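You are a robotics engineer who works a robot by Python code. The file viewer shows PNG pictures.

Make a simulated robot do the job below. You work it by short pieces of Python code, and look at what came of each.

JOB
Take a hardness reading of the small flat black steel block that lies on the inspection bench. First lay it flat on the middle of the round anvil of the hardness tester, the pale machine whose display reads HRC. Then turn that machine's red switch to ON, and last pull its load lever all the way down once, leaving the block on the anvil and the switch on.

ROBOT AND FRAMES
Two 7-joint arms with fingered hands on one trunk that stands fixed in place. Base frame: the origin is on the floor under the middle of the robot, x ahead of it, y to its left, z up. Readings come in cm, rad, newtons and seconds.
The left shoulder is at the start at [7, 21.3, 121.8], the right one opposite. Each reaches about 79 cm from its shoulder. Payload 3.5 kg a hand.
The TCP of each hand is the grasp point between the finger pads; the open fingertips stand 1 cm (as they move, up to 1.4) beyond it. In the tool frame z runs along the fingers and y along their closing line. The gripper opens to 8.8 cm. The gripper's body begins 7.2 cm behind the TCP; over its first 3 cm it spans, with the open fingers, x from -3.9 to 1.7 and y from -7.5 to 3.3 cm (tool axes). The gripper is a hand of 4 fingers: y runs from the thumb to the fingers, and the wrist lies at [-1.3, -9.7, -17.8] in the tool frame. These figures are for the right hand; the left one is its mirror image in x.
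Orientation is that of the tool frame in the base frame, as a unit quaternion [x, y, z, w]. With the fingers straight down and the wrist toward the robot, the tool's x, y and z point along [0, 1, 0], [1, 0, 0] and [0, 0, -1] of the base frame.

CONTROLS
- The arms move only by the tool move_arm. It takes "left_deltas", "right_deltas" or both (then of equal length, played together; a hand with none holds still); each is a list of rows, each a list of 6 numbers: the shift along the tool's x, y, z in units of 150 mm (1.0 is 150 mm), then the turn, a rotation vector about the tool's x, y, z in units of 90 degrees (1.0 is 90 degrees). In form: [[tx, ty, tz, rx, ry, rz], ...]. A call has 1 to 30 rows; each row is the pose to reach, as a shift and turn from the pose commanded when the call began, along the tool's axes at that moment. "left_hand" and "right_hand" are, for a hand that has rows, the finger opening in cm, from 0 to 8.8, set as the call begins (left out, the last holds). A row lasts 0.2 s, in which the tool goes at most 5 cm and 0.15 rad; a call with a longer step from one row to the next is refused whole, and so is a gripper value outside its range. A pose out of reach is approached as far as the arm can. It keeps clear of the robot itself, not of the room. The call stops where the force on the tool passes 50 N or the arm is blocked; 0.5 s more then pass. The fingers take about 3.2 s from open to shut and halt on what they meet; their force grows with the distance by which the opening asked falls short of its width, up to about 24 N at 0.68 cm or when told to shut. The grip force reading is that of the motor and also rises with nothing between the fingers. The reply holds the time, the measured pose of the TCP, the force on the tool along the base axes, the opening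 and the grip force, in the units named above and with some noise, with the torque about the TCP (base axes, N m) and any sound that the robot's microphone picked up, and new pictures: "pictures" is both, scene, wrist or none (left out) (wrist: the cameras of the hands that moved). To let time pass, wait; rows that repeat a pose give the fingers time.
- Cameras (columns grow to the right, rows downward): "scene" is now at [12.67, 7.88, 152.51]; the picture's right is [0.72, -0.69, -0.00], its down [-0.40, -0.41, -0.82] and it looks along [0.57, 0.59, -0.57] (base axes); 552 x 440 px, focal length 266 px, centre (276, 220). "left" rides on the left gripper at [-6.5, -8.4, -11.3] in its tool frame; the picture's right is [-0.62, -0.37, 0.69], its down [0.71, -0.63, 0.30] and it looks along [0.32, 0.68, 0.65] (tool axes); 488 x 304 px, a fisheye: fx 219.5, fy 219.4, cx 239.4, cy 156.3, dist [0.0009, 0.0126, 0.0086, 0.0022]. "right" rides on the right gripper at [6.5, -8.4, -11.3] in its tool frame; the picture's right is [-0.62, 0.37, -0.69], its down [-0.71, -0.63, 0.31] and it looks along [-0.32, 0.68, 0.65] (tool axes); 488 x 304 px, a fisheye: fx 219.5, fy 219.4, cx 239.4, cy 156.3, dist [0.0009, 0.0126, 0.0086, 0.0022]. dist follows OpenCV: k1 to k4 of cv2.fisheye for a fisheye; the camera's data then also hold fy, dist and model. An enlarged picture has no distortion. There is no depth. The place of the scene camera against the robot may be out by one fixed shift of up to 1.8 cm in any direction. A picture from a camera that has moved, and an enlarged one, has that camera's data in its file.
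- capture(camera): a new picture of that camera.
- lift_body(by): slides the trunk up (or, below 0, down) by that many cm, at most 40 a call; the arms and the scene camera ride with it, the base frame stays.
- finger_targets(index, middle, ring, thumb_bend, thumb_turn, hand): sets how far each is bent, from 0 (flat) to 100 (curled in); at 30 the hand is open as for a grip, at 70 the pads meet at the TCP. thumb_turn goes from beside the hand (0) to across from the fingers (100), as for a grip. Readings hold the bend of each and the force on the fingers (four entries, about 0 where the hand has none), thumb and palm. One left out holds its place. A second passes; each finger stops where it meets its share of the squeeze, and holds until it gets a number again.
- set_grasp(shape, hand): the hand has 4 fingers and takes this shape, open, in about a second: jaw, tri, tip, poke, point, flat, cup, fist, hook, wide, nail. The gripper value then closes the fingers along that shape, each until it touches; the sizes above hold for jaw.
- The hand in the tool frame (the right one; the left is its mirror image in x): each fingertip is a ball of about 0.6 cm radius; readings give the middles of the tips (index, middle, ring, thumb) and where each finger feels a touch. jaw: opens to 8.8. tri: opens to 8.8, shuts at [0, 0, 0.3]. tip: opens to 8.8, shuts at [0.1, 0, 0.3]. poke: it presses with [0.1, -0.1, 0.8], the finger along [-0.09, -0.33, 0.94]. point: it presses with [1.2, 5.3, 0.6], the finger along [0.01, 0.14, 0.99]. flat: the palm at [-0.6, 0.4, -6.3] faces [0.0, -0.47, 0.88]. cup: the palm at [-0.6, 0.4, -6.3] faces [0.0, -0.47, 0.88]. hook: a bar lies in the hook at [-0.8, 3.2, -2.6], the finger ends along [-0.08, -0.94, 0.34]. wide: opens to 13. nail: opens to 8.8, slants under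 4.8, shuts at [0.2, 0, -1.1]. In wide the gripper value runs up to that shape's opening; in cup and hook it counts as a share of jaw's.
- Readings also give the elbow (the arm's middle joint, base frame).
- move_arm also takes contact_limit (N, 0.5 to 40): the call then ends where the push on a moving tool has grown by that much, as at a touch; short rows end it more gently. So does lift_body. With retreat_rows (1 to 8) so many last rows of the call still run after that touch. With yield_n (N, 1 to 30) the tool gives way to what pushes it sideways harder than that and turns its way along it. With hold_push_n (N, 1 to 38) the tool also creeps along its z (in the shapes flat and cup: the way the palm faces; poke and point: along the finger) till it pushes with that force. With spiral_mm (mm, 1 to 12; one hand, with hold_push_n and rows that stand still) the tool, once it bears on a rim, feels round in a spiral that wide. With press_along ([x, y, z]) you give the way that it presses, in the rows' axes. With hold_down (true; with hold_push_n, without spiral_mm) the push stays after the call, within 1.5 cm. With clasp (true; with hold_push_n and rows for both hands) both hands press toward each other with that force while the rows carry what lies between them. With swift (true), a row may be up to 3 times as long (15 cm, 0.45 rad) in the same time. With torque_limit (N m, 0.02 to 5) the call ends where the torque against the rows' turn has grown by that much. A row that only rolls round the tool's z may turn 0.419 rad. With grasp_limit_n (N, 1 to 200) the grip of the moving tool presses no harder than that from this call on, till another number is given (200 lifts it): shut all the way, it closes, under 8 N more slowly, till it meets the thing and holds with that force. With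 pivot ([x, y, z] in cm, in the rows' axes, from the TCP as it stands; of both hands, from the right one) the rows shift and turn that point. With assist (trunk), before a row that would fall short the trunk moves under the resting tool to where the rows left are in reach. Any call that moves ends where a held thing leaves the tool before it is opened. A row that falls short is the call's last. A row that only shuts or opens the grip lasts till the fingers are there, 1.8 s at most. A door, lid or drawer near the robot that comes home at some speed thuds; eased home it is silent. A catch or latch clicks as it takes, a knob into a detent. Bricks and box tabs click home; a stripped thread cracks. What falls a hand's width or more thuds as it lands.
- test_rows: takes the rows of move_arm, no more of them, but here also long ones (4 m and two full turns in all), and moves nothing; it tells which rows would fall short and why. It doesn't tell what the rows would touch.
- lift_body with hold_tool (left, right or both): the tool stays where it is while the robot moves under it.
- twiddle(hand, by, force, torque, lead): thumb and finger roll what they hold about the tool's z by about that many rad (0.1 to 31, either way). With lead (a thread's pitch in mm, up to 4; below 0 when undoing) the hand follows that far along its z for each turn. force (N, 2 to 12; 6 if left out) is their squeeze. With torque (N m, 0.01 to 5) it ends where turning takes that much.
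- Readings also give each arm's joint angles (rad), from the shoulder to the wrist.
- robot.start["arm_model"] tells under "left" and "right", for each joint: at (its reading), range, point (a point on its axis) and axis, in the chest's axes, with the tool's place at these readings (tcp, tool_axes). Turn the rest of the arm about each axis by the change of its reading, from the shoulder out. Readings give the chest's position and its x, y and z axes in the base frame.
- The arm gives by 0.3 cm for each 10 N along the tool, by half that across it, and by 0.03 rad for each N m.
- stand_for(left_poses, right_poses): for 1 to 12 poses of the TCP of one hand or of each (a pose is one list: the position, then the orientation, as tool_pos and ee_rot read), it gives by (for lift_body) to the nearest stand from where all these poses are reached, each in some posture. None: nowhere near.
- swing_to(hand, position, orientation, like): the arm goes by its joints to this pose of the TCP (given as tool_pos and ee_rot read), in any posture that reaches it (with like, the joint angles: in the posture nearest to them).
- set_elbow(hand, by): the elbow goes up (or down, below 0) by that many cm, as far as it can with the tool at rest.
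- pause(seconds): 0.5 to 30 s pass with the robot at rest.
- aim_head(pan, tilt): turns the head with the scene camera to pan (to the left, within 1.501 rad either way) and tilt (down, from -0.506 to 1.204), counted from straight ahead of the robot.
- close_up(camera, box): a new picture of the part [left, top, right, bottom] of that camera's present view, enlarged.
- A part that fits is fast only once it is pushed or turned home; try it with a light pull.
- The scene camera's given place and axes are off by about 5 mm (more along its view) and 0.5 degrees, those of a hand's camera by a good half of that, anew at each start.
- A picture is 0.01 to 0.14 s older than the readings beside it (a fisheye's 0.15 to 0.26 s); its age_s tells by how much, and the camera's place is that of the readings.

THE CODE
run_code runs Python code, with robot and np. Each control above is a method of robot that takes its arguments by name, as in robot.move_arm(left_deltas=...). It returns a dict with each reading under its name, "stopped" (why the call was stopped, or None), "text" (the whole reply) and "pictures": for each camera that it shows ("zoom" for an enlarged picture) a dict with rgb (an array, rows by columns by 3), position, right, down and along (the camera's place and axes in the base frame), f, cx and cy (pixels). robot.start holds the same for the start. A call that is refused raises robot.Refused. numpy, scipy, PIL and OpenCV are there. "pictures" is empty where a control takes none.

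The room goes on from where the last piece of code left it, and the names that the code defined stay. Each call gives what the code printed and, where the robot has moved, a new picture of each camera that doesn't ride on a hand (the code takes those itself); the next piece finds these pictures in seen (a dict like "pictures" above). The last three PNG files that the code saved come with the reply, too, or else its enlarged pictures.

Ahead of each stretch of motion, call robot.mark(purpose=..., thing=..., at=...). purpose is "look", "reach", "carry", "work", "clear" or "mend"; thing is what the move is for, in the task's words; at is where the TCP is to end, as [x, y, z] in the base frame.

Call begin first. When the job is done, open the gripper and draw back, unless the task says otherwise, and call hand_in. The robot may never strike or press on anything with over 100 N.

Request:
begin()

```text
The code runs in /workdir/runs/start0.
clock: 0.0
left_tool_pos: [38.7, 41.02, 148.28]
left_ee_rot: [0.707, 0.707, -0.001, 0.0]
left_ft_force: [0.2, -0.2, -0.8]
left_wrist_torque: [-0.04, -0.05, -0.02]
left_width: 8.76
left_gripper_force: 0.1
left_shape: jaw
left_bend: [30.0, 30.0, 30.0, 30.0, 97.0]
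left_finger forces: [0.0, 0.1, 0.0, 0.0, 0.1, 0.0]
left_fingertips: [[-0.51, 4.93, 0.25], [0.89, 5.01, 0.29], [2.2, 4.99, 0.04], [-0.04, -5.04, 0.06]]
left_joint angles: [2.965, 0.536, -0.026, 0.567, -1.292, -1.92, 0.846]
left_elbow: [14.23, 36.51, 146.19]
right_tool_pos: [43.19, 2.11, 148.31]
right_ee_rot: [0.707, 0.707, -0.001, 0.0]
right_ft_force: [-0.3, -0.8, 0.3]
right_wrist_torque: [0.0, -0.01, -0.01]
right_width: 8.73
right_gripper_force: 0.1
right_shape: jaw
right_bend: [30.0, 30.0, 30.0, 30.0, 97.0]
right_finger forces: [0.1, 0.1, 0.0, 0.0, 0.1, 0.0]
right_fingertips: [[0.49, 4.86, 0.18], [-0.91, 5.02, 0.31], [-2.32, 4.97, -0.09], [-0.02, -5.02, 0.13]]
right_joint angles: [2.958, -0.262, 0.227, 0.716, -0.653, -1.562, 0.998]
right_elbow: [14.73, -12.97, 149.0]
trunk travel left (down, up): [-78.2, 5.8]
chest position: [0.22, 0.16, 121.83]
chest axes: [[1.0, 0.0, -0.002], [0.0, 1.0, -0.0017], [0.002, 0.0017, 1.0]]
head pan, tilt: [0.803, 0.607]
at 0 s; pictures: scene
```

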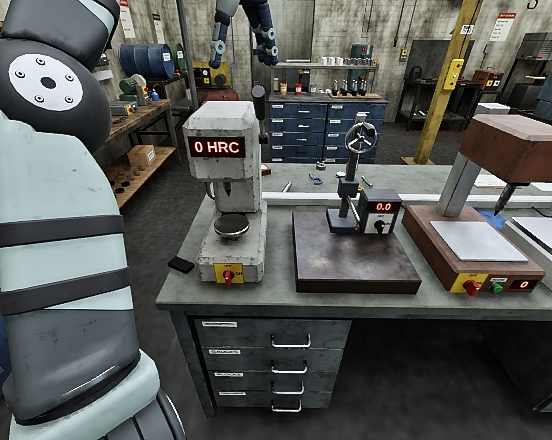

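```python
from PIL import Image
import json
s=robot.start
print(s.keys())
for k,v in s.items():
    if k not in('pictures','text'): print(k,v)
p=s['pictures']['scene']
print({k:v for k,v in p.items() if k!='rgb'})
r=robot.close_up(camera='scene',box=[150,70,330,300])
z1=r['pictures']['zoom']
print({k:(v if k!='rgb' else v.shape) for k,v in z1.items()})
Image.fromarray(z1['rgb']).save('z1.png')
r=robot.close_up(camera='scene',box=[160,210,270,298])
z2=r['pictures']['zoom']
Image.fromarray(z2['rgb']).save('z2.png')
r=robot.close_up(camera='scene',box=[210,75,320,185])
z3=r['pictures']['zoom']
Image.fromarray(z3['rgb']).save('z3.png')
```

```text
dict_keys(['stopped', 'text', 'clock', 'left_tool_pos', 'left_ee_rot', 'left_ft_force', 'left_wrist_torque', 'left_width', 'left_gripper_force', 'left_shape', 'left_bend', 'left_finger forces', 'left_fingertips', 'left_joint angles', 'left_elbow', 'right_tool_pos', 'right_ee_rot', 'right_ft_force', 'right_wrist_torque', 'right_width', 'right_gripper_force', 'right_shape', 'right_bend', 'right_finger forces', 'right_fingertips', 'right_joint angles', 'right_elbow', 'trunk travel left (down, up)', 'chest position', 'chest axes', 'head pan, tilt', 'pictures', 'arm_model'])
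stopped None
clock 0.0
left_tool_pos [38.7, 41.02, 148.28]
left_ee_rot [0.707, 0.707, -0.001, 0.0]
left_ft_force [0.2, -0.2, -0.8]
left_wrist_torque [-0.04, -0.05, -0.02]
left_width 8.76
left_gripper_force 0.1
left_shape jaw
left_bend [30.0, 30.0, 30.0, 30.0, 97.0]
left_finger forces [0.0, 0.1, 0.0, 0.0, 0.1, 0.0]
left_fingertips [[-0.51, 4.93, 0.25], [0.89, 5.01, 0.29], [2.2, 4.99, 0.04], [-0.04, -5.04, 0.06]]
left_joint angles [2.965, 0.536, -0.026, 0.567, -1.292, -1.92, 0.846]
left_elbow [14.23, 36.51, 146.19]
right_tool_pos [43.19, 2.11, 148.31]
right_ee_rot [0.707, 0.707, -0.001, 0.0]
right_ft_force [-0.3, -0.8, 0.3]
right_wrist_torque [0.0, -0.01, -0.01]
right_width 8.73
right_gripper_force 0.1
right_shape jaw
right_bend [30.0, 30.0, 30.0, 30.0, 97.0]
right_finger forces [0.1, 0.1, 0.0, 0.0, 0.1, 0.0]
right_fingertips [[0.49, 4.86, 0.18], [-0.91, 5.02, 0.31], [-2.32, 4.97, -0.09], [-0.02, -5.02, 0.13]]
right_joint angles [2.958, -0.262, 0.227, 0.716, -0.653, -1.562, 0.998]
right_elbow [14.73, -12.97, 149.0]
trunk travel left (down, up) [-78.2, 5.8]
chest position [0.22, 0.16, 121.83]
chest axes [[1.0, 0.0, -0.002], [0.0, 1.0, -0.0017], [0.002, 0.0017, 1.0]]
head pan, tilt [0.803, 0.607]
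arm_model {'left': {'at': [2.96566, 0.53582, -0.0267, 0.56793, -1.29224, -1.91916, 0.84683], 'range': [[-1.15192, 2.96706], [-0.40143, 2.56563], [-2.56563, 2.56563], [0.03491, 2.51327], [-1.46608, 1.46608], [-2.00713, 2.00713], [-3.00197, 3.00197]], 'point': [[6.75, 14.33, 0.05], [6.75, 21.08, 0.07], [8.07, 25.59, 7.57], [13.98, 36.17, 24.54], [26.3, 46.69, 39.93], [28.4, 41.59, 44.61], [31.72, 41.6, 40.22]], 'axis': [[0.0, -1.0, -0.0017], [-0.9849, -0.0003, 0.173], [-0.1487, -0.5091, -0.8477], [-0.1145, 0.8604, -0.4966], [-0.748, 0.2543, 0.613], [-0.597, -0.6612, -0.4542], [-0.6041, -0.0019, 0.7969]], 'slides': [False, False, False, False, False, False, False], 'tcp': [38.14, 40.37, 26.85], 'tool_axes': [[0.0001, 1.0, 0.0025], [1.0, -0.0001, 0.0029], [0.0029, 0.0025, -1.0]]}, 'right': {'at': [2.95851, -0.26197, 0.22689, 0.71646, -0.65345, -1.56277, 0.99868], 'range': [[-1.15192, 2.96706], [-0.40143, 2.56563], [-2.56563, 2.56563], [0.03491, 2.51327], [-1.46608, 1.46608], [-2.00713, 2.00713], [-3.00197, 3.00197]], 'point': [[6.75, -14.75, 0.0], [6.75, -21.5, -0.01], [8.29, -19.22, 8.41], [14.63, -13.27, 27.37], [29.59, -5.79, 42.19], [32.74, 0.28, 44.52], [36.07, 0.29, 40.14]], 'axis': [[0.0, -1.0, -0.0017], [0.9837, 0.0003, -0.1801], [0.1739, 0.2574, 0.9505], [-0.2667, 0.9415, -0.2061], [0.6007, -0.0048, -0.7995], [0.67, -0.5426, 0.5067], [0.6042, 0.0019, -0.7968]], 'slides': [False, False, False, False, False, False, False], 'tcp': [42.49, 1.59, 26.77], 'tool_axes': [[0.0, 1.0, 0.0024], [1.0, 0.0, 0.003], [0.003, 0.0024, -1.0]]}}
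{'position': array([ 12.67,   7.88, 152.51]), 'right': array([ 7.198e-01, -6.942e-01, -3.000e-04]), 'down': array([-0.3975, -0.4118, -0.82  ]), 'along': array([ 0.5691,  0.5904, -0.5723]), 'f': 266.1, 'cx': 276.0, 'cy': 220.0, 'age_s': 0.039}
{'position': array([ 12.67,   7.88, 152.51]), 'right': array([ 7.198e-01, -6.942e-01, -3.000e-04]), 'down': array([-0.3975, -0.4118, -0.82  ]), 'along': array([ 0.5691,  0.5904, -0.5723]), 'f': 509.1, 'cx': 344.9, 'cy': 287.0, 'age_s': 0.039, 'rgb': (440, 552, 3)}
at 0 s; pictures: z1.png, z2.png, z3.png
```

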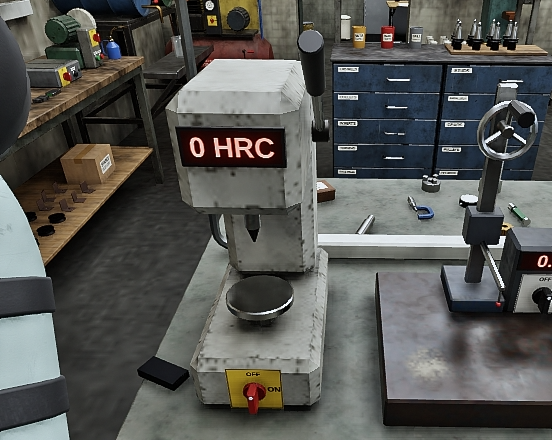

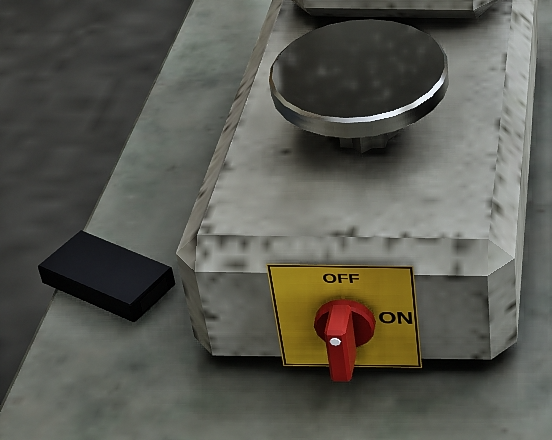

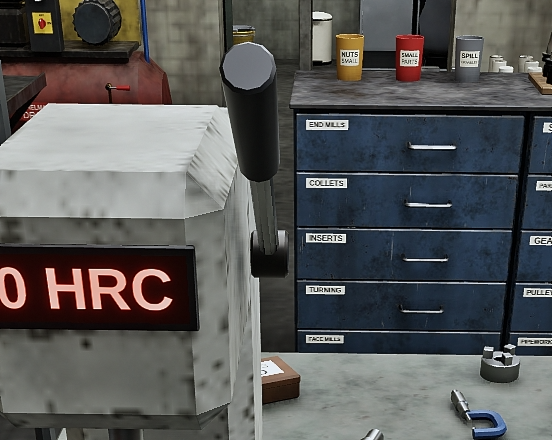

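```python
L0=robot.capture(camera='left')['pictures']['left']
R0=robot.capture(camera='right')['pictures']['right']
S0=robot.capture(camera='scene')['pictures']['scene']
for n,p in (('L0',L0),('R0',R0),('S0',S0)):
    print({k:(v if k!='rgb' else v.shape) for k,v in p.items()})
    Image.fromarray(p['rgb']).resize((p['rgb'].shape[1]*2,p['rgb'].shape[0]*2),Image.LANCZOS).save(n+'.png')
```

```text
{'position': array([ 30.45,  34.14, 159.46]), 'right': array([-0.3686, -0.6212, -0.6916]), 'down': array([-0.6314,  0.7133, -0.3042]), 'along': array([ 0.6822,  0.3245, -0.6552]), 'f': 219.5, 'cx': 239.4, 'cy': 156.3, 'fy': 219.4, 'dist': array([0.0009, 0.0126, 0.0086, 0.0022]), 'model': 'fisheye', 'age_s': 0.22, 'rgb': (304, 488, 3)}
{'position': array([ 34.69,   8.57, 159.67]), 'right': array([ 0.3692, -0.6201,  0.6923]), 'down': array([-0.6304, -0.7144, -0.3037]), 'along': array([ 0.6828, -0.3242, -0.6546]), 'f': 219.5, 'cx': 239.4, 'cy': 156.3, 'fy': 219.4, 'dist': array([0.0009, 0.0126, 0.0086, 0.0022]), 'model': 'fisheye', 'age_s': 0.217, 'rgb': (304, 488, 3)}
{'position': array([ 12.67,   7.88, 152.51]), 'right': array([ 7.198e-01, -6.942e-01, -3.000e-04]), 'down': array([-0.3975, -0.4118, -0.82  ]), 'along': array([ 0.5691,  0.5904, -0.5723]), 'f': 266.1, 'cx': 276.0, 'cy': 220.0, 'age_s': 0.039, 'rgb': (440, 552, 3)}
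at 0 s; pictures: L0.png, R0.png, S0.png
```

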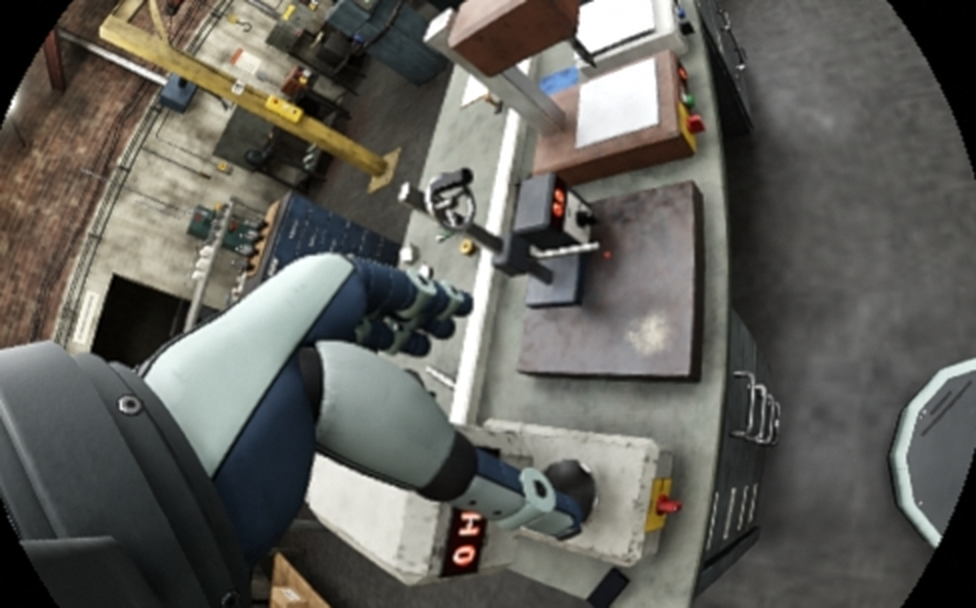

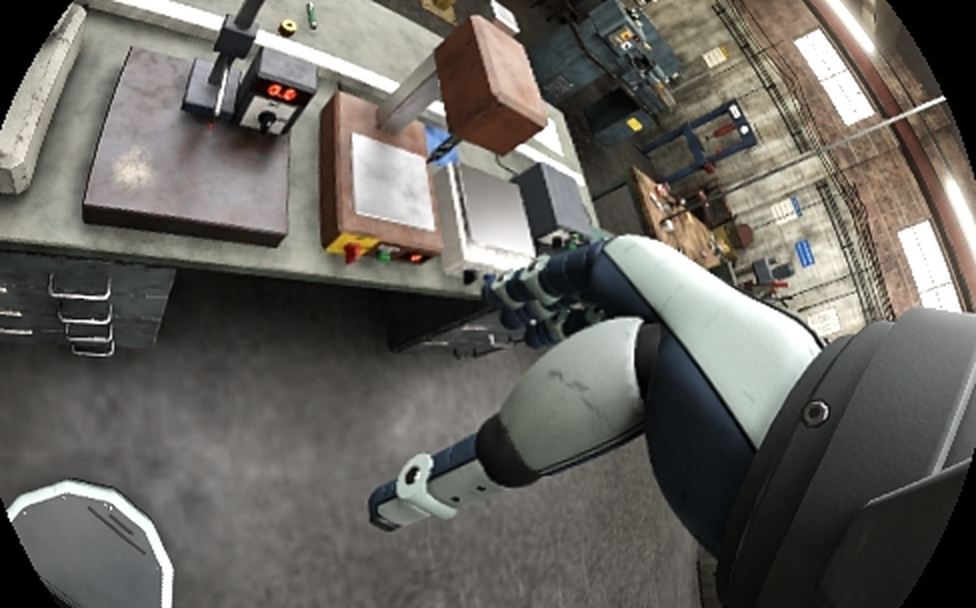

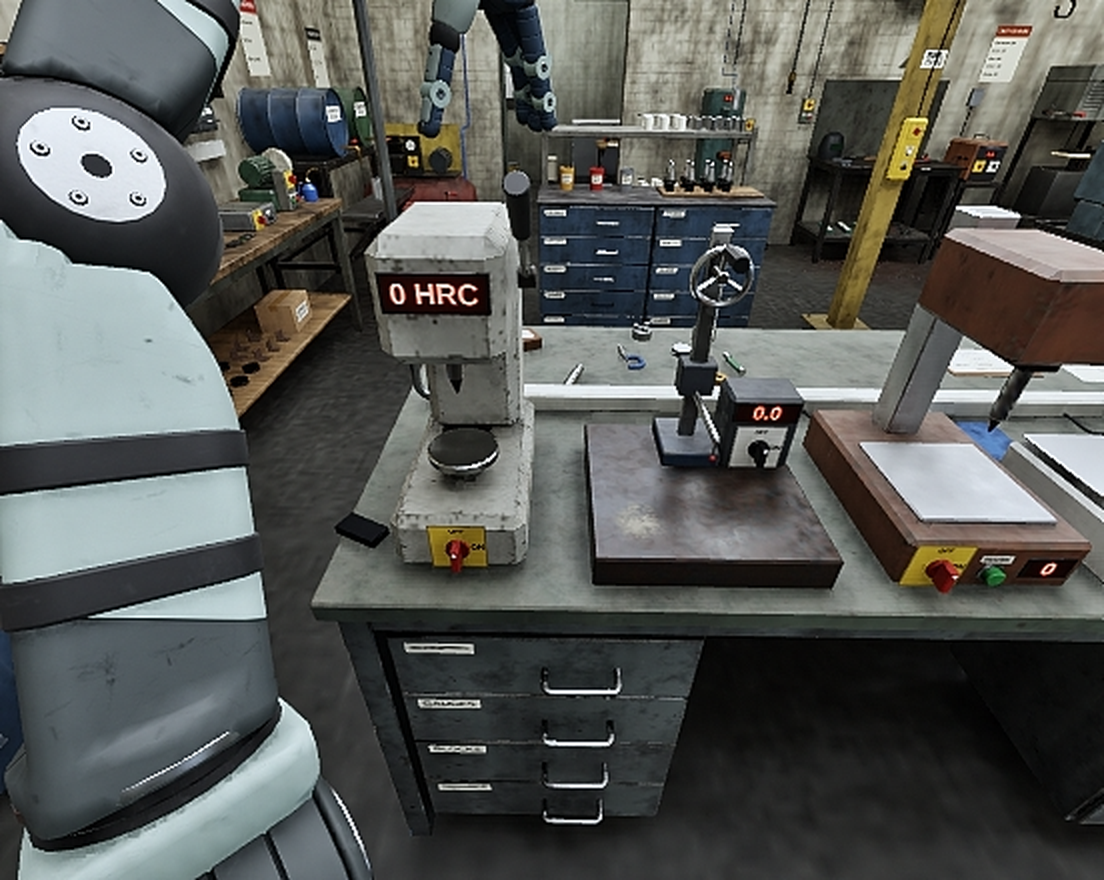

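```python
import cv2
from scipy.spatial.transform import Rotation as Rot
from scipy.optimize import least_squares
np.set_printoptions(precision=3,suppress=True,linewidth=150)
def ray(p,u,v):
    fy=p.get('fy',p['f'])
    x=(u-p['cx'])/p['f']; y=(v-p['cy'])/fy
    if p.get('model')=='fisheye':
        td=np.hypot(x,y); k=p['dist']; t=td
        for i in range(20):
            t=td/(1+k[0]*t**2+k[1]*t**4+k[2]*t**6+k[3]*t**8)
        d=np.array([x/td*np.sin(t),y/td*np.sin(t),np.cos(t)]) if td>1e-9 else np.array([0,0,1.])
    else: d=np.array([x,y,1.])
    w=d[0]*np.array(p['right'])+d[1]*np.array(p['down'])+d[2]*np.array(p['along'])
    return np.array(p['position'],float),w/np.linalg.norm(w)
def proj(p,X):
    d=np.array(X,float)-p['position']
    x,y,z=d@p['right'],d@p['down'],d@p['along']
    if p.get('model')=='fisheye':
        r=np.hypot(x,y); t=np.arctan2(r,z); k=p['dist']
        td=t*(1+k[0]*t**2+k[1]*t**4+k[2]*t**6+k[3]*t**8)
        return np.array([p['cx']+p['f']*td*x/r,p['cy']+p['fy']*td*y/r])
    return np.array([p['cx']+p['f']*x/z,p['cy']+p.get('fy',p['f'])*y/z])
def tri(*obs):
    A=np.zeros((3,3));b=np.zeros(3);rs=[]
    for p,u,v in obs:
        o,d=ray(p,u,v);M=np.eye(3)-np.outer(d,d);A+=M;b+=M@o;rs.append((o,d))
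    X=np.linalg.solve(A,b)
    return X,[round(float(np.linalg.norm(np.cross(X-o,d))),2) for o,d in rs]
def onz(p,u,v,z):
    o,d=ray(p,u,v);return o+d*(z-o[2])/d[2]
def zoom(cam,box,name):
    p=robot.close_up(camera=cam,box=box)['pictures']['zoom']
    Image.fromarray(p['rgb']).save(name+'.png');print(name,p['rgb'].shape,p['f'])
    return p
l1=zoom('left',[265,200,369,304],'l1')
l2=zoom('left',[245,80,375,210],'l2')
l3=zoom('left',[130,180,270,304],'l3')
```

```text
l1 (488, 488, 3) 684.0
l2 (488, 488, 3) 681.3
l3 (488, 488, 3) 598.8
at 0 s; pictures: l1.png, l2.png, l3.png
```

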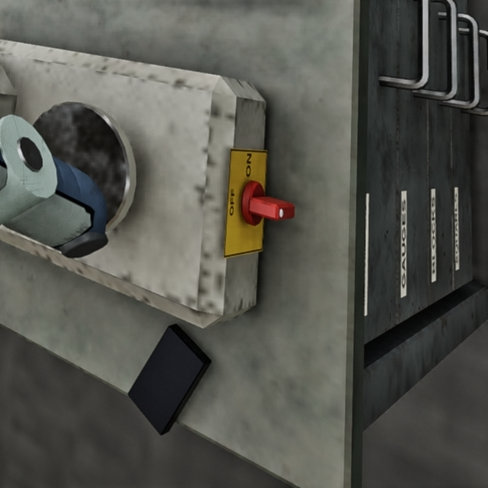

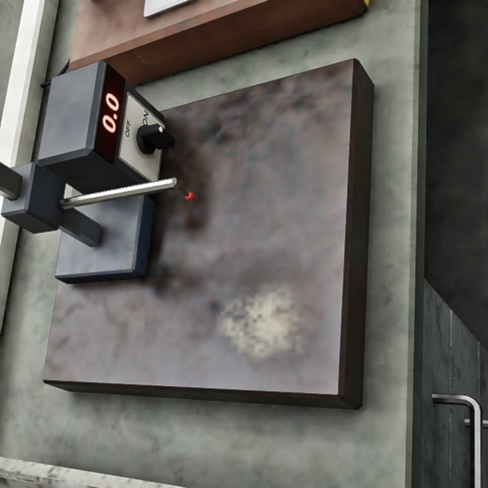

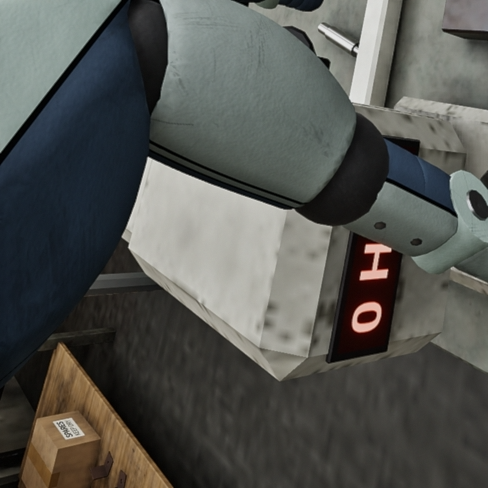

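```python
sb=zoom('scene',[160,245,205,285],'sb')
lb=zoom('left',[284,272,324,304],'lb')
ss=zoom('scene',[205,255,255,295],'ss')
```

```text
sb (440, 552, 3) 2927.2
lb (488, 488, 3) 1820.5
ss (440, 552, 3) 2927.2
at 0 s; pictures: sb.png, lb.png, ss.png
```

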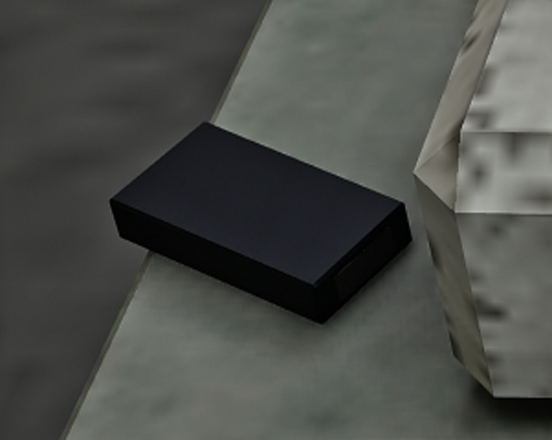

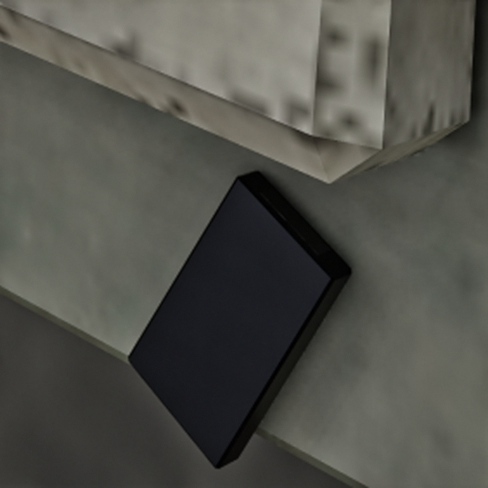

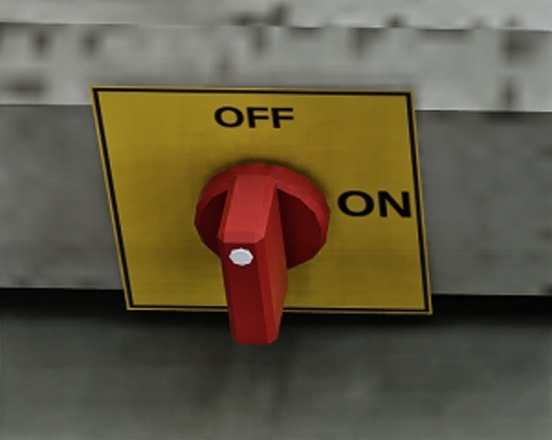

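```python
ls=zoom('left',[310,230,350,270],'ls')
sa=zoom('scene',[195,165,275,245],'sa')
r1=zoom('right',[0,0,160,140],'r1')
```

```text
ls (488, 488, 3) 1820.5
sa (440, 552, 3) 1463.6
r1 (488, 488, 3) 236.1
at 0 s; pictures: ls.png, sa.png, r1.png
```

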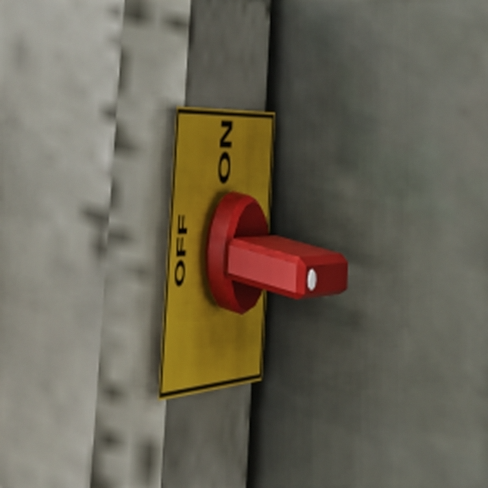

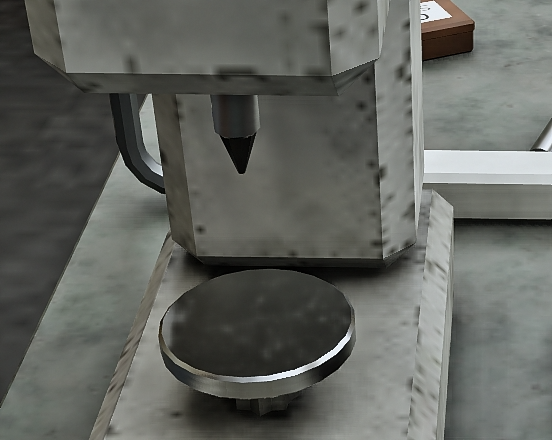

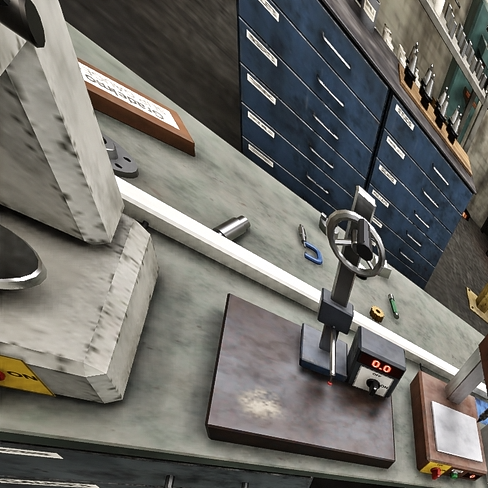

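```python
P={}
def T(n,*o):
    X,e=tri(*o);P[n]=X;print(n,X,e)
T('b_farleft',(sb,206,122),(lb,128,358))
T('b_nearleft',(sb,109,200),(lb,217,468))
T('b_nearright',(sb,315,285),(lb,332,279))
T('b_farright',(sb,404,203),(lb,238,177))
T('b_nearright_bot',(sb,323,324),(lb,352,271))
T('b_farright_bot',(sb,412,239),(lb,258,171))
T('pl_tl',(ss,90,86),(ls,160,399))
T('pl_tr',(ss,414,91),(ls,177,107))
T('pl_br',(ss,433,315),(ls,275,112))
T('pl_bl',(ss,127,310),(ls,262,380))
T('dot',(ss,240.5,256.5),(ls,312,279))
T('sp_nl',(S0,296,281),(l2,338,396),(r1,206,424))
T('sp_nr',(S0,421.5,281.5),(l2,354,58),(r1,394,460))
T('sp_fl',(S0,292.5,212),(l2,43,380),(r1,228,293))
T('probe',(S0,356.5,229.5),(l2,189,196),(r1,329,384))
T('probeLR',(l2,189,196),(r1,329,384))
T('sp_nlLR',(l2,338,396),(r1,206,424))
T('sp_flLR',(l2,43,380),(r1,228,293))
T('sp_nrLR',(l2,354,58),(r1,394,460))
for a,b in (('b_farleft','b_nearleft'),('b_nearleft','b_nearright'),('b_nearright','b_farright'),('b_farright','b_farleft'),('pl_tl','pl_tr'),('pl_bl','pl_br'),('pl_tl','pl_bl')):
    d=P[b]-P[a];print(a,b,d,np.linalg.norm(d),np.degrees(np.arctan2(d[1],d[0])))
```

```text
b_farleft [34.951 77.734 91.996] [0.75, 0.75]
b_nearleft [31.365 76.555 91.983] [0.8, 0.8]
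b_nearright [33.934 69.427 91.947] [0.66, 0.66]
b_farright [37.441 70.602 91.972] [0.67, 0.67]
b_nearright_bot [33.906 69.474 90.366] [0.68, 0.68]
b_farright_bot [37.425 70.586 90.535] [0.68, 0.68]
pl_tl [38.294 59.313 99.556] [0.54, 0.54]
pl_tr [44.152 53.623 99.42 ] [0.39, 0.39]
pl_br [44.232 53.756 90.843] [0.47, 0.47]
pl_bl [38.331 59.563 90.937] [0.58, 0.58]
dot [39.039 54.365 96.564] [0.5, 0.5]
sp_nl [54.226 41.486 93.989] [0.82, 0.46, 0.39]
sp_nr [78.855 16.424 94.734] [0.26, 0.09, 0.2]
sp_fl [78.084 65.295 95.554] [0.84, 0.34, 0.55]
probe [ 74.523  36.777 104.256] [0.38, 0.07, 0.38]
probeLR [ 75.181  36.82  103.361] [0.03, 0.03]
sp_nlLR [54.351 41.042 94.488] [0.08, 0.08]
sp_flLR [78.623 65.227 95.082] [0.16, 0.16]
sp_nrLR [79.046 16.288 94.557] [0.07, 0.07]
b_farleft b_nearleft [-3.586 -1.179 -0.013] 3.7751984336766955 -161.8036302331279
b_nearleft b_nearright [ 2.569 -7.128 -0.036] 7.576747685701877 -70.18015550044987
b_nearright b_farright [3.508 1.174 0.026] 3.699132536840541 18.508095228268168
b_farright b_farleft [-2.49   7.133  0.024] 7.554800456730868 109.24658541697549
pl_tl pl_tr [ 5.858 -5.69  -0.135] 8.167299212276385 -44.16709886649973
pl_bl pl_br [ 5.901 -5.807 -0.094] 8.279653882776204 -44.53763889098106
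pl_tl pl_bl [ 0.036  0.25  -8.619] 8.622513802973188 81.72105599869302
at 0 s; pictures: none, as the robot has not moved
```

```python
sf=zoom('scene',[200,10,290,80],'sf')
def tool(hand,r):
    return np.array(r[hand+'_tool_pos'],float),Rot.from_quat(r[hand+'_ee_rot'])
tp,tr=tool('left',s)
im=sf['rgb'].copy()
for f in s['left_fingertips']:
    X=tp+tr.apply(f);uv=proj(sf,X);print(X,uv)
    cv2.circle(im,tuple(int(round(a)) for a in uv),3,(255,0,0),1)
Image.fromarray(im).resize((1104,880),Image.LANCZOS).save('sf.png')
r2=zoom('right',[0,0,60,110],'r2')
l4=zoom('left',[150,140,260,250],'l4')
```

```text
sf (440, 552, 3) 1632.1
[ 43.63   40.51  148.024] [450.983 380.484]
[ 43.71   41.91  147.982] [414.335 377.548]
[ 43.69  43.22 148.23] [378.313 362.123]
[ 33.66   40.98  148.227] [ 87.723 405.46 ]
r2 (488, 488, 3) 261.3
l4 (488, 488, 3) 868.7
at 0 s; pictures: sf.png, r2.png, l4.png
```

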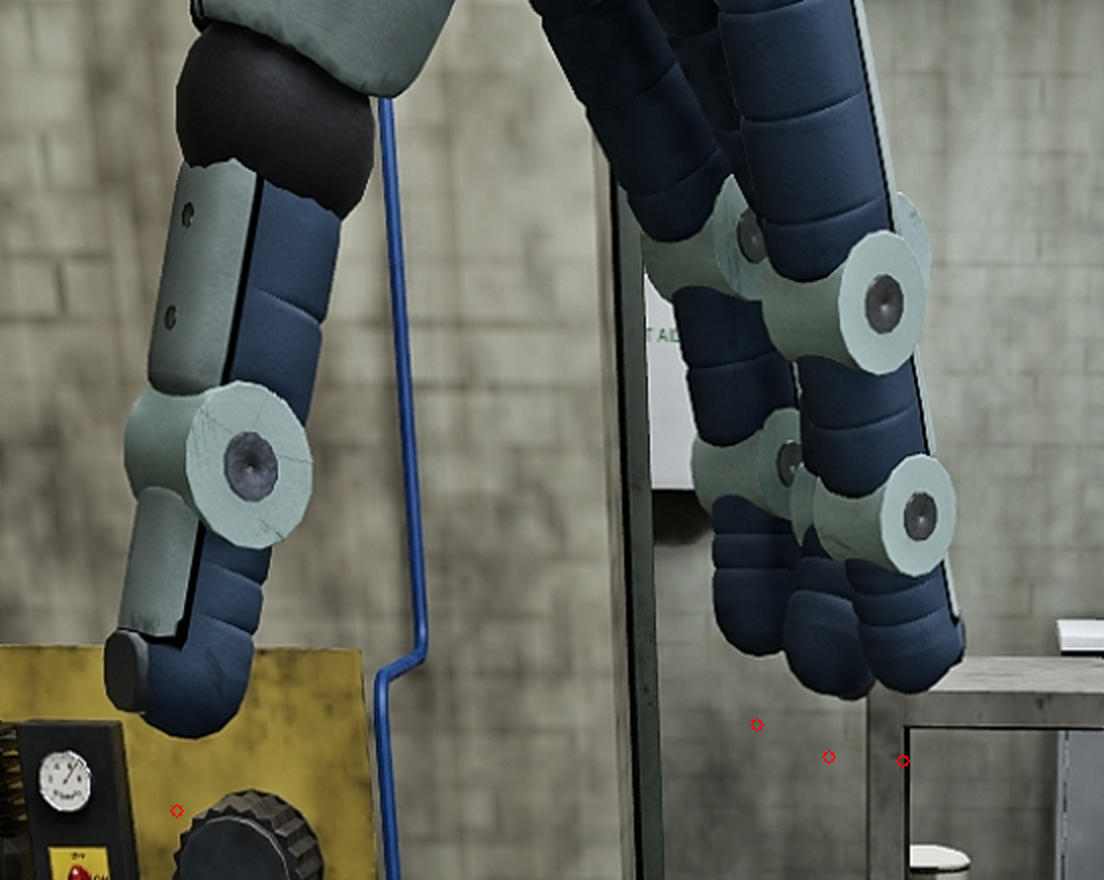

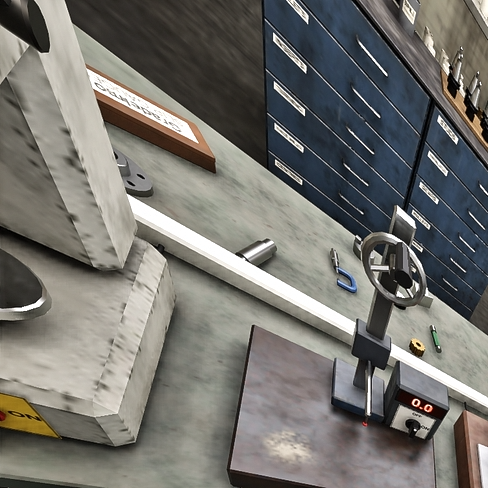

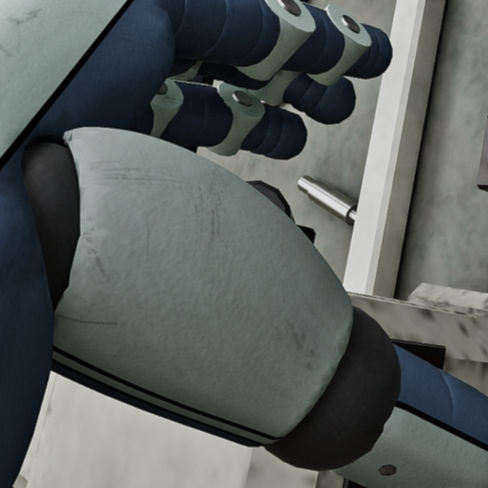

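```python
s2=zoom('scene',[285,185,430,300],'s2')
r3=zoom('right',[35,10,165,130],'r3')
l2b=zoom('left',[250,80,365,200],'l2b')
for n in ('s2','r3','l2b'):
    im=Image.open(n+'.png');im.resize((im.width*2,im.height*2),Image.LANCZOS).save(n+'.png')
```

```text
s2 (440, 552, 3) 1013.1
r3 (488, 488, 3) 390.7
l2b (488, 488, 3) 767.4
at 0 s; pictures: s2.png, r3.png, l2b.png
```

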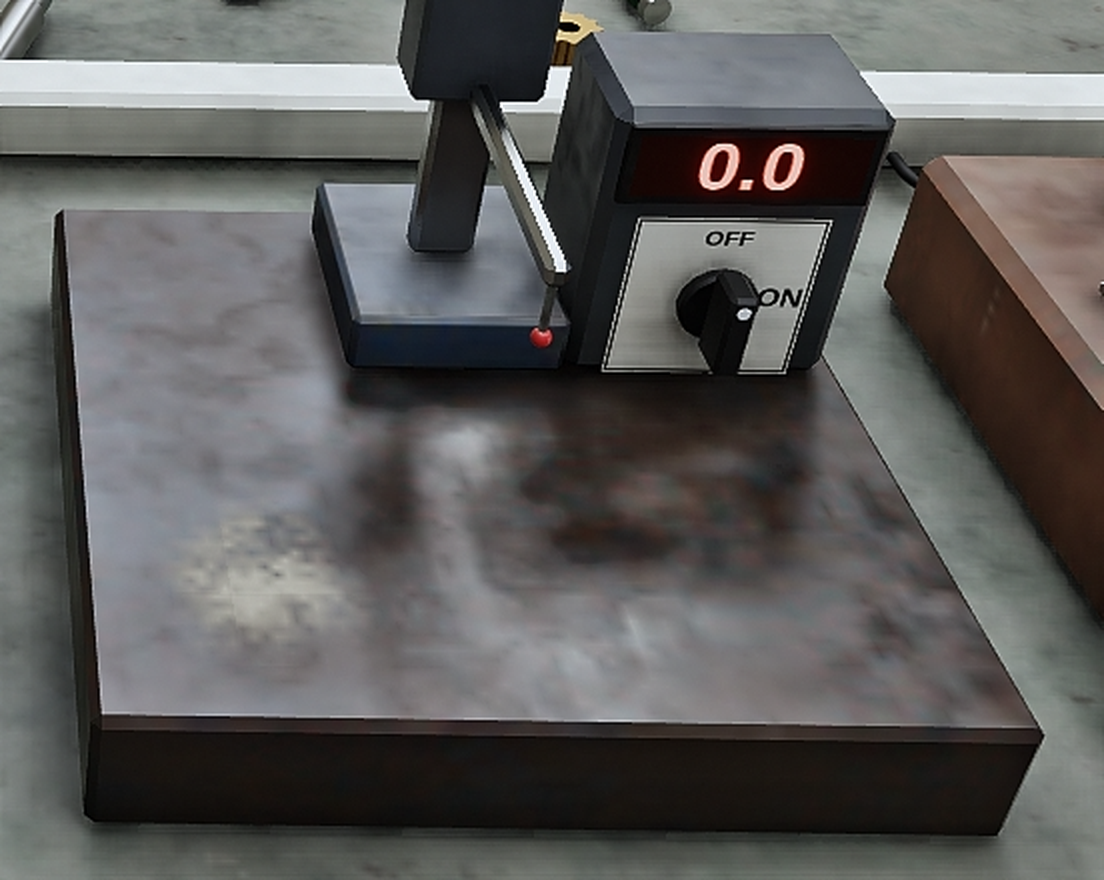

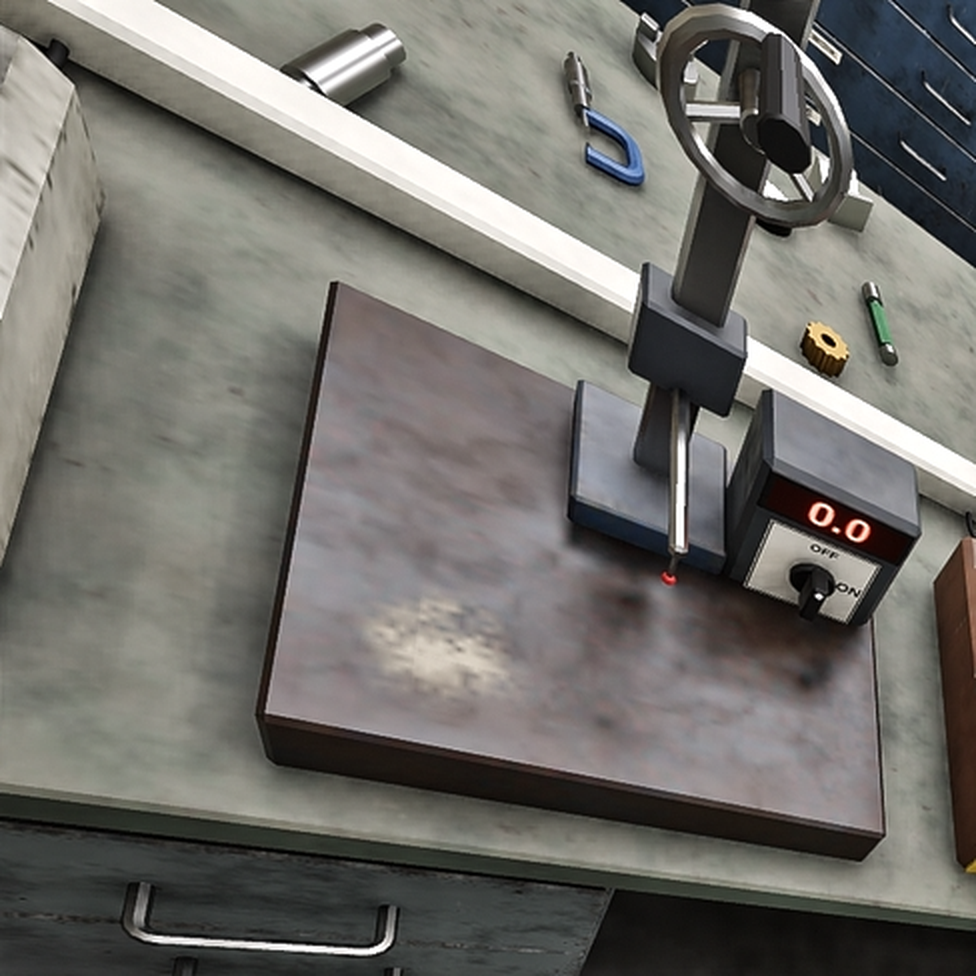

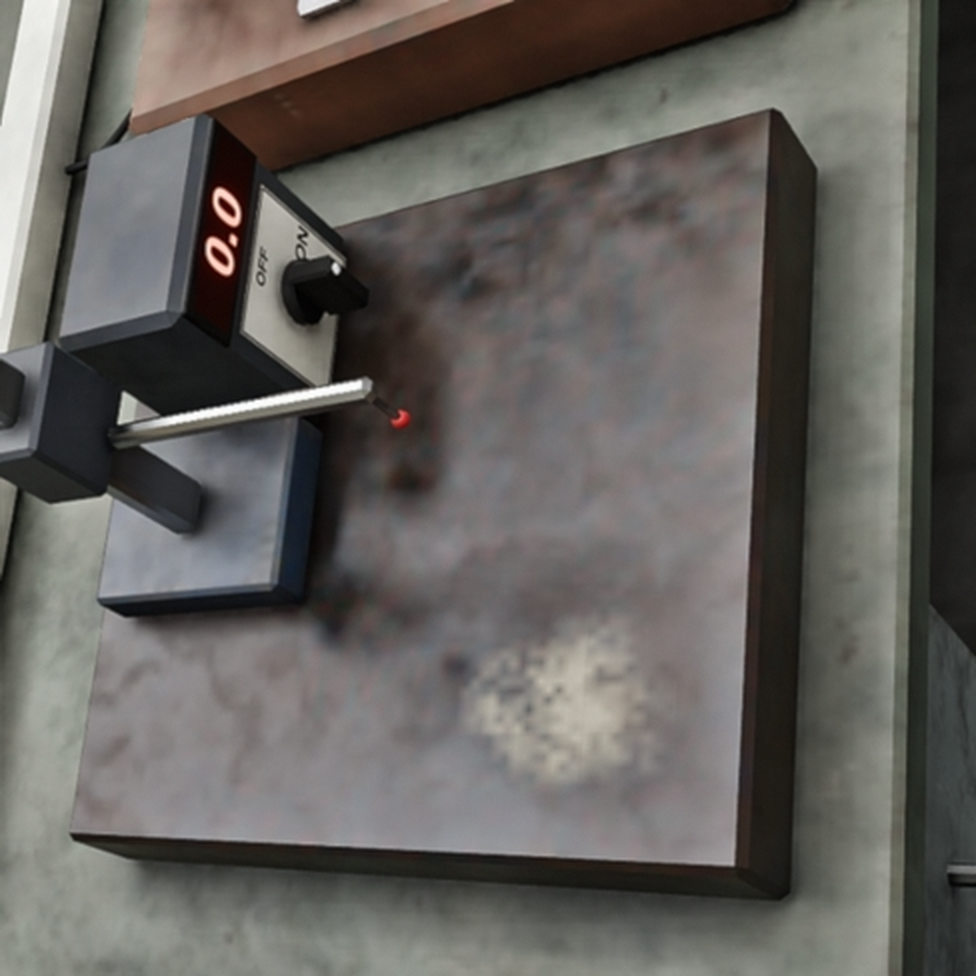

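```python
last=dict(s)
def tag(p,cam,r=None):
    r=r or last
    p['cam']=cam
    p['Rt']=Rot.identity() if cam=='scene' else Rot.from_quat(r[cam+'_ee_rot'])
    return p
for p in (S0,z1,z2,z3,sb,ss,sa,sf,s2): tag(p,'scene')
for p in (L0,l1,l2,l3,lb,ls,l4,l2b): tag(p,'left')
for p in (R0,r1,r2,r3): tag(p,'right')
CORR={c:np.zeros(6) for c in ('scene','left','right')}
def fix(p,C=None):
    c=(C or CORR)[p['cam']];q=dict(p);Rt=p['Rt']
    q['position']=np.array(p['position'])+Rt.apply(c[:3])
    dR=Rot.from_rotvec(Rt.apply(c[3:]))
    for k in('right','down','along'):q[k]=dR.apply(np.array(p[k]))
    return q
def h(p,u,v): return (p,u/2,v/2)
OBS={
'b_farleft':[(sb,206,122),(lb,128,358)],
'b_nearleft':[(sb,109,200),(lb,217,468)],
'b_nearright':[(sb,315,285),(lb,332,279)],
'b_farright':[(sb,404,203),(lb,238,177)],
'b_nearright_bot':[(sb,323,324),(lb,352,271)],
'b_farright_bot':[(sb,412,239),(lb,258,171)],
'pl_tl':[(ss,90,86),(ls,160,399)],
'pl_tr':[(ss,414,91),(ls,177,107),(r2,26,400)],
'pl_br':[(ss,433,315),(ls,275,112),(r2,60,438)],
'pl_bl':[(ss,127,310),(ls,262,380)],
'dot':[(ss,240.5,256.5),(ls,312,279)],
'probe':[h(s2,541,337),h(r3,669,578),h(l2b,401,418)],
'dot2':[h(s2,744,314),h(r3,818,596),h(l2b,337,269)],
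'sp_nl':[h(s2,102,714),h(r3,265,712),h(l2b,735,866)],
'sp_fl':[h(s2,64,210),h(r3,338,282),h(l2b,72,833)],
'sp_nr':[h(s2,1038,728),h(r3,884,830),h(l2b,770,110)],
'gp_tl':[h(s2,638,217),h(r3,772,519),h(l2b,241,332)],
'gp_tr':[h(s2,833,220),h(r3,881,566),h(l2b,262,183)],
'gb_fl':[h(s2,324,183),h(r3,584,381),h(l2b,99,597)],
}
KNOWN=[(sf,454,321,tp+tr.apply(s['left_fingertips'][0])),(sf,417.5,322.5,tp+tr.apply(s['left_fingertips'][1])),(sf,380,303.5,tp+tr.apply(s['left_fingertips'][2])),(sf,98.5,341,tp+tr.apply(s['left_fingertips'][3]))]
LEVEL=[('sp_nl','sp_fl'),('sp_nl','sp_nr'),('b_farleft','b_nearright'),('b_nearleft','b_farright'),('b_nearleft','b_farleft'),('pl_tl','pl_tr'),('pl_bl','pl_br')]
VERT=[('pl_tl','pl_bl'),('pl_tr','pl_br')]
def BA(verbose=True):
    names=list(OBS)
    X0=[tri(*[(fix(p),u,v) for p,u,v in OBS[n]])[0] for n in names]
    cams=list(CORR)
    x0=np.concatenate([CORR[c] for c in cams]+X0)
    def res(x):
        C={c:x[6*i:6*i+6] for i,c in enumerate(cams)};o=6*len(cams)
        X={n:x[o+3*i:o+3*i+3] for i,n in enumerate(names)}
        cache={}
        def F(p):
            if id(p) not in cache: cache[id(p)]=fix(p,C)
            return cache[id(p)]
        r=[]
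        for n in names:
            for p,u,v in OBS[n]:
                sig=np.hypot(0.8,p['f']*0.0009)
                r+=list((proj(F(p),X[n])-[u,v])/sig)
        for p,u,v,K in KNOWN:
            r+=list((proj(F(p),K)-[u,v])/(p['f']*0.15/np.linalg.norm(K-p['position'])))
        for a,b in LEVEL: r.append((X[a][2]-X[b][2])/0.03)
        for a,b in VERT: r+=list((X[a][:2]-X[b][:2])/0.03)
        for c in cams:
            r+=list(C[c][:3]/(1.2 if c=='scene' else 0.25))+list(C[c][3:]/(0.008 if c=='scene' else 0.005))
        return np.array(r)
    sol=least_squares(res,x0,loss='soft_l1')
    for i,c in enumerate(cams): CORR[c]=sol.x[6*i:6*i+6];print(c,CORR[c][:3],np.degrees(CORR[c][3:]))
    o=6*len(cams)
    cov=np.linalg.inv(sol.jac.T@sol.jac);sd=np.sqrt(np.diag(cov))
    for i,n in enumerate(names):
        P[n]=sol.x[o+3*i:o+3*i+3]
        if verbose: print(n,P[n],sd[o+3*i:o+3*i+3],[np.round(proj(fix(p),P[n])-[u,v],1).tolist() for p,u,v in OBS[n]])
    print('cost',sol.cost)
BA()
for a,b in (('b_farleft','b_nearleft'),('b_nearleft','b_nearright'),('b_nearright','b_farright'),('b_farright','b_farleft'),('pl_tl','pl_tr'),('pl_bl','pl_br'),('pl_tl','pl_bl'),('sp_nl','sp_nr'),('sp_nl','sp_fl')):
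    d=P[b]-P[a];print(a,b,d,np.linalg.norm(d),np.degrees(np.arctan2(d[1],d[0])))
```

```text
scene [-0.605 -0.016 -1.421] [-0.152 -0.622 -0.384]
left [ 0.132 -0.156 -0.448] [ 0.062  0.156 -0.109]
right [ 0.057 -0.123  0.021] [ 0.041 -0.131 -0.133]
b_farleft [35.536 79.911 88.964] [0.346 1.122 1.122] [[-0.1, -0.7], [0.3, -0.0]]
b_nearleft [31.801 78.648 88.963] [0.32  1.097 1.122] [[1.3, 0.1], [-0.1, 0.5]]
b_nearright [34.418 71.205 88.965] [0.322 0.956 1.122] [[-1.6, 0.9], [-0.2, -0.7]]
b_farright [38.098 72.46  88.963] [0.356 0.98  1.122] [[-0.1, -0.3], [0.1, -0.0]]
b_nearright_bot [34.391 71.178 87.435] [0.324 0.965 1.159] [[-0.5, -0.0], [0.0, -0.2]]
b_farright_bot [38.087 72.435 87.478] [0.359 0.993 1.167] [[0.1, 0.0], [-0.0, 0.0]]
pl_tl [38.937 60.779 96.679] [0.334 0.75  0.954] [[0.7, 2.0], [-0.6, 0.7]]
pl_tr [44.996 54.757 96.676] [0.403 0.647 0.954] [[-0.3, 1.2], [0.4, -0.9], [-0.5, -1.3]]
pl_br [44.99  54.761 88.203] [0.404 0.649 1.093] [[-0.8, -2.4], [0.1, 0.8], [2.1, 0.8]]
pl_bl [38.933 60.78  88.201] [0.336 0.751 1.093] [[1.2, -1.2], [0.3, 0.1]]
dot [39.639 55.443 93.904] [0.338 0.656 0.994] [[1.3, -0.1], [-0.1, 0.6]]
probe [ 75.574  37.165 102.918] [0.842 0.402 0.834] [[0.4, 0.1], [-0.2, -0.1], [-0.0, 0.1]]
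dot2 [88.148 34.117 99.365] [1.101 0.404 0.952] [[-0.4, 0.2], [0.1, -0.1], [0.0, -0.3]]
sp_nl [54.733 41.468 93.393] [0.534 0.466 1.018] [[-0.1, 0.3], [-0.0, 0.2], [-0.3, -0.1]]
sp_fl [79.755 66.488 93.392] [0.98  0.886 1.019] [[-0.6, -0.3], [-0.0, 0.1], [0.1, -0.4]]
sp_nr [79.923 16.361 93.393] [0.949 0.305 1.018] [[-0.3, -0.3], [-0.1, 1.0], [-0.2, -0.3]]
gp_tl [ 87.546  39.487 102.164] [1.083 0.464 0.896] [[0.4, 0.2], [-0.2, -0.2], [-0.1, -0.0]]
gp_tr [ 93.587  33.366 102.211] [1.201 0.403 0.913] [[0.2, -0.0], [0.0, -0.2], [0.1, 0.2]]
gb_fl [87.748 55.962 96.345] [1.157 0.755 1.059] [[0.2, 0.2], [-0.1, -0.1], [-0.0, -0.0]]
cost 11.903024439780879
b_farleft b_nearleft [-3.735 -1.263 -0.   ] 3.94259315547817 -161.3195556919319
b_nearleft b_nearright [ 2.617 -7.444  0.002] 7.8901950189757235 -70.62922765960985
b_nearright b_farright [ 3.681  1.255 -0.002] 3.8886558289729485 18.83028318196794
b_farright b_farleft [-2.563  7.451  0.001] 7.879559856061046 108.97938426912772
pl_tl pl_tr [ 6.059 -6.022 -0.003] 8.542492808523109 -44.82282036779231
pl_bl pl_br [ 6.058 -6.019  0.002] 8.539549703206866 -44.817668026831825
pl_tl pl_bl [-0.004  0.001 -8.478] 8.478473166464282 161.2939360407101
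sp_nl sp_nr [ 25.19  -25.107  -0.001] 35.56590294796515 -44.90524308016565
sp_nl sp_fl [25.022 25.021 -0.001] 35.385410148795806 44.99856852701661
at 0 s; pictures: none, as the robot has not moved
```

```python
U=np.array([1,-1,0])/2**.5;W=np.array([1,1,0])/2**.5;Z=np.array([0,0,1.])
BM=np.array([U,W,Z])
def toB(X):return BM@np.array(X,float)
def frB(b):return BM.T@np.array(b,float)
def onB(p,u,v,ax,val):
    o,d=ray(fix(p),u,v);o=toB(o);d=toB(d);return o+d*(val-o[ax])/d[ax]
def TB(*o):
    X,e=tri(*[(fix(p),u,v) for p,u,v in o]);return toB(X),e
for n in P: print(n,toB(P[n]))
uc=(toB(P['pl_tl'])[0]+toB(P['pl_tr'])[0])/2
print('uc',uc,'scene cam',toB(fix(S0)['position']))
print('indenter tip',onB(sa,242,174,0,uc))
print('anvil top far',onB(sa,268,269,0,uc),'near',onB(sa,243,377,0,uc))
print('display tl',TB((z1,175,126),(l3,327,362)),'bl',TB((z1,182,166),(l3,388,351)))
print('base top nl',TB((z2,197,235),(l1,196,308)))
sl=zoom('scene',[235,80,290,150],'sl')
sh=zoom('scene',[175,90,275,190],'sh')
la=zoom('left',[262,220,310,275],'la')
for p,c in((sl,'scene'),(sh,'scene'),(la,'left')):tag(p,c)
for n in ('sl','sh','la'):
    im=Image.open(n+'.png');im.resize((im.width*2,im.height*2),Image.LANCZOS).save(n+'.png')
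```

```text
b_farleft [-31.378  81.633  88.964]
b_nearleft [-33.126  78.099  88.963]
b_nearright [-26.012  74.686  88.965]
b_farright [-24.297  78.176  88.963]
b_nearright_bot [-26.012  74.649  87.435]
b_farright_bot [-24.288  78.15   87.478]
pl_tl [-15.445  70.51   96.679]
pl_tr [-6.903 70.536 96.676]
pl_br [-6.909 70.535 88.203]
pl_bl [-15.449  70.508  88.201]
dot [-11.175  67.233  93.904]
sp_nl [ 9.38  68.024 93.393]
sp_nr [44.946 68.083 93.393]
sp_fl [  9.381 103.41   93.392]
probe [ 27.159  79.719 102.918]
probeLR [ 27.125  79.197 103.361]
sp_nlLR [ 9.411 67.453 94.488]
sp_flLR [  9.472 101.717  95.082]
sp_nrLR [44.377 67.411 94.557]
dot2 [38.206 86.455 99.365]
gp_tl [ 33.983  89.826 102.164]
gp_tr [ 42.582  89.769 102.211]
gb_fl [ 22.476 101.618  96.345]
uc -11.173816512502222 scene cam [  2.97   14.092 151.089]
indenter tip [-11.174  81.55  112.6  ]
anvil top far [-11.174  86.075 103.619] near [-11.174  76.356 103.062]
display tl (array([-17.646,  74.318, 132.371]), [0.02, 0.02]) bl (array([-17.585,  74.074, 127.523]), [0.02, 0.02])
base top nl (array([-19.706,  72.145,  97.45 ]), [0.09, 0.09])
sl (440, 552, 3) 1672.7
sh (440, 552, 3) 1170.9
la (488, 488, 3) 1509.0
at 0 s; pictures: sl.png, sh.png, la.png
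```

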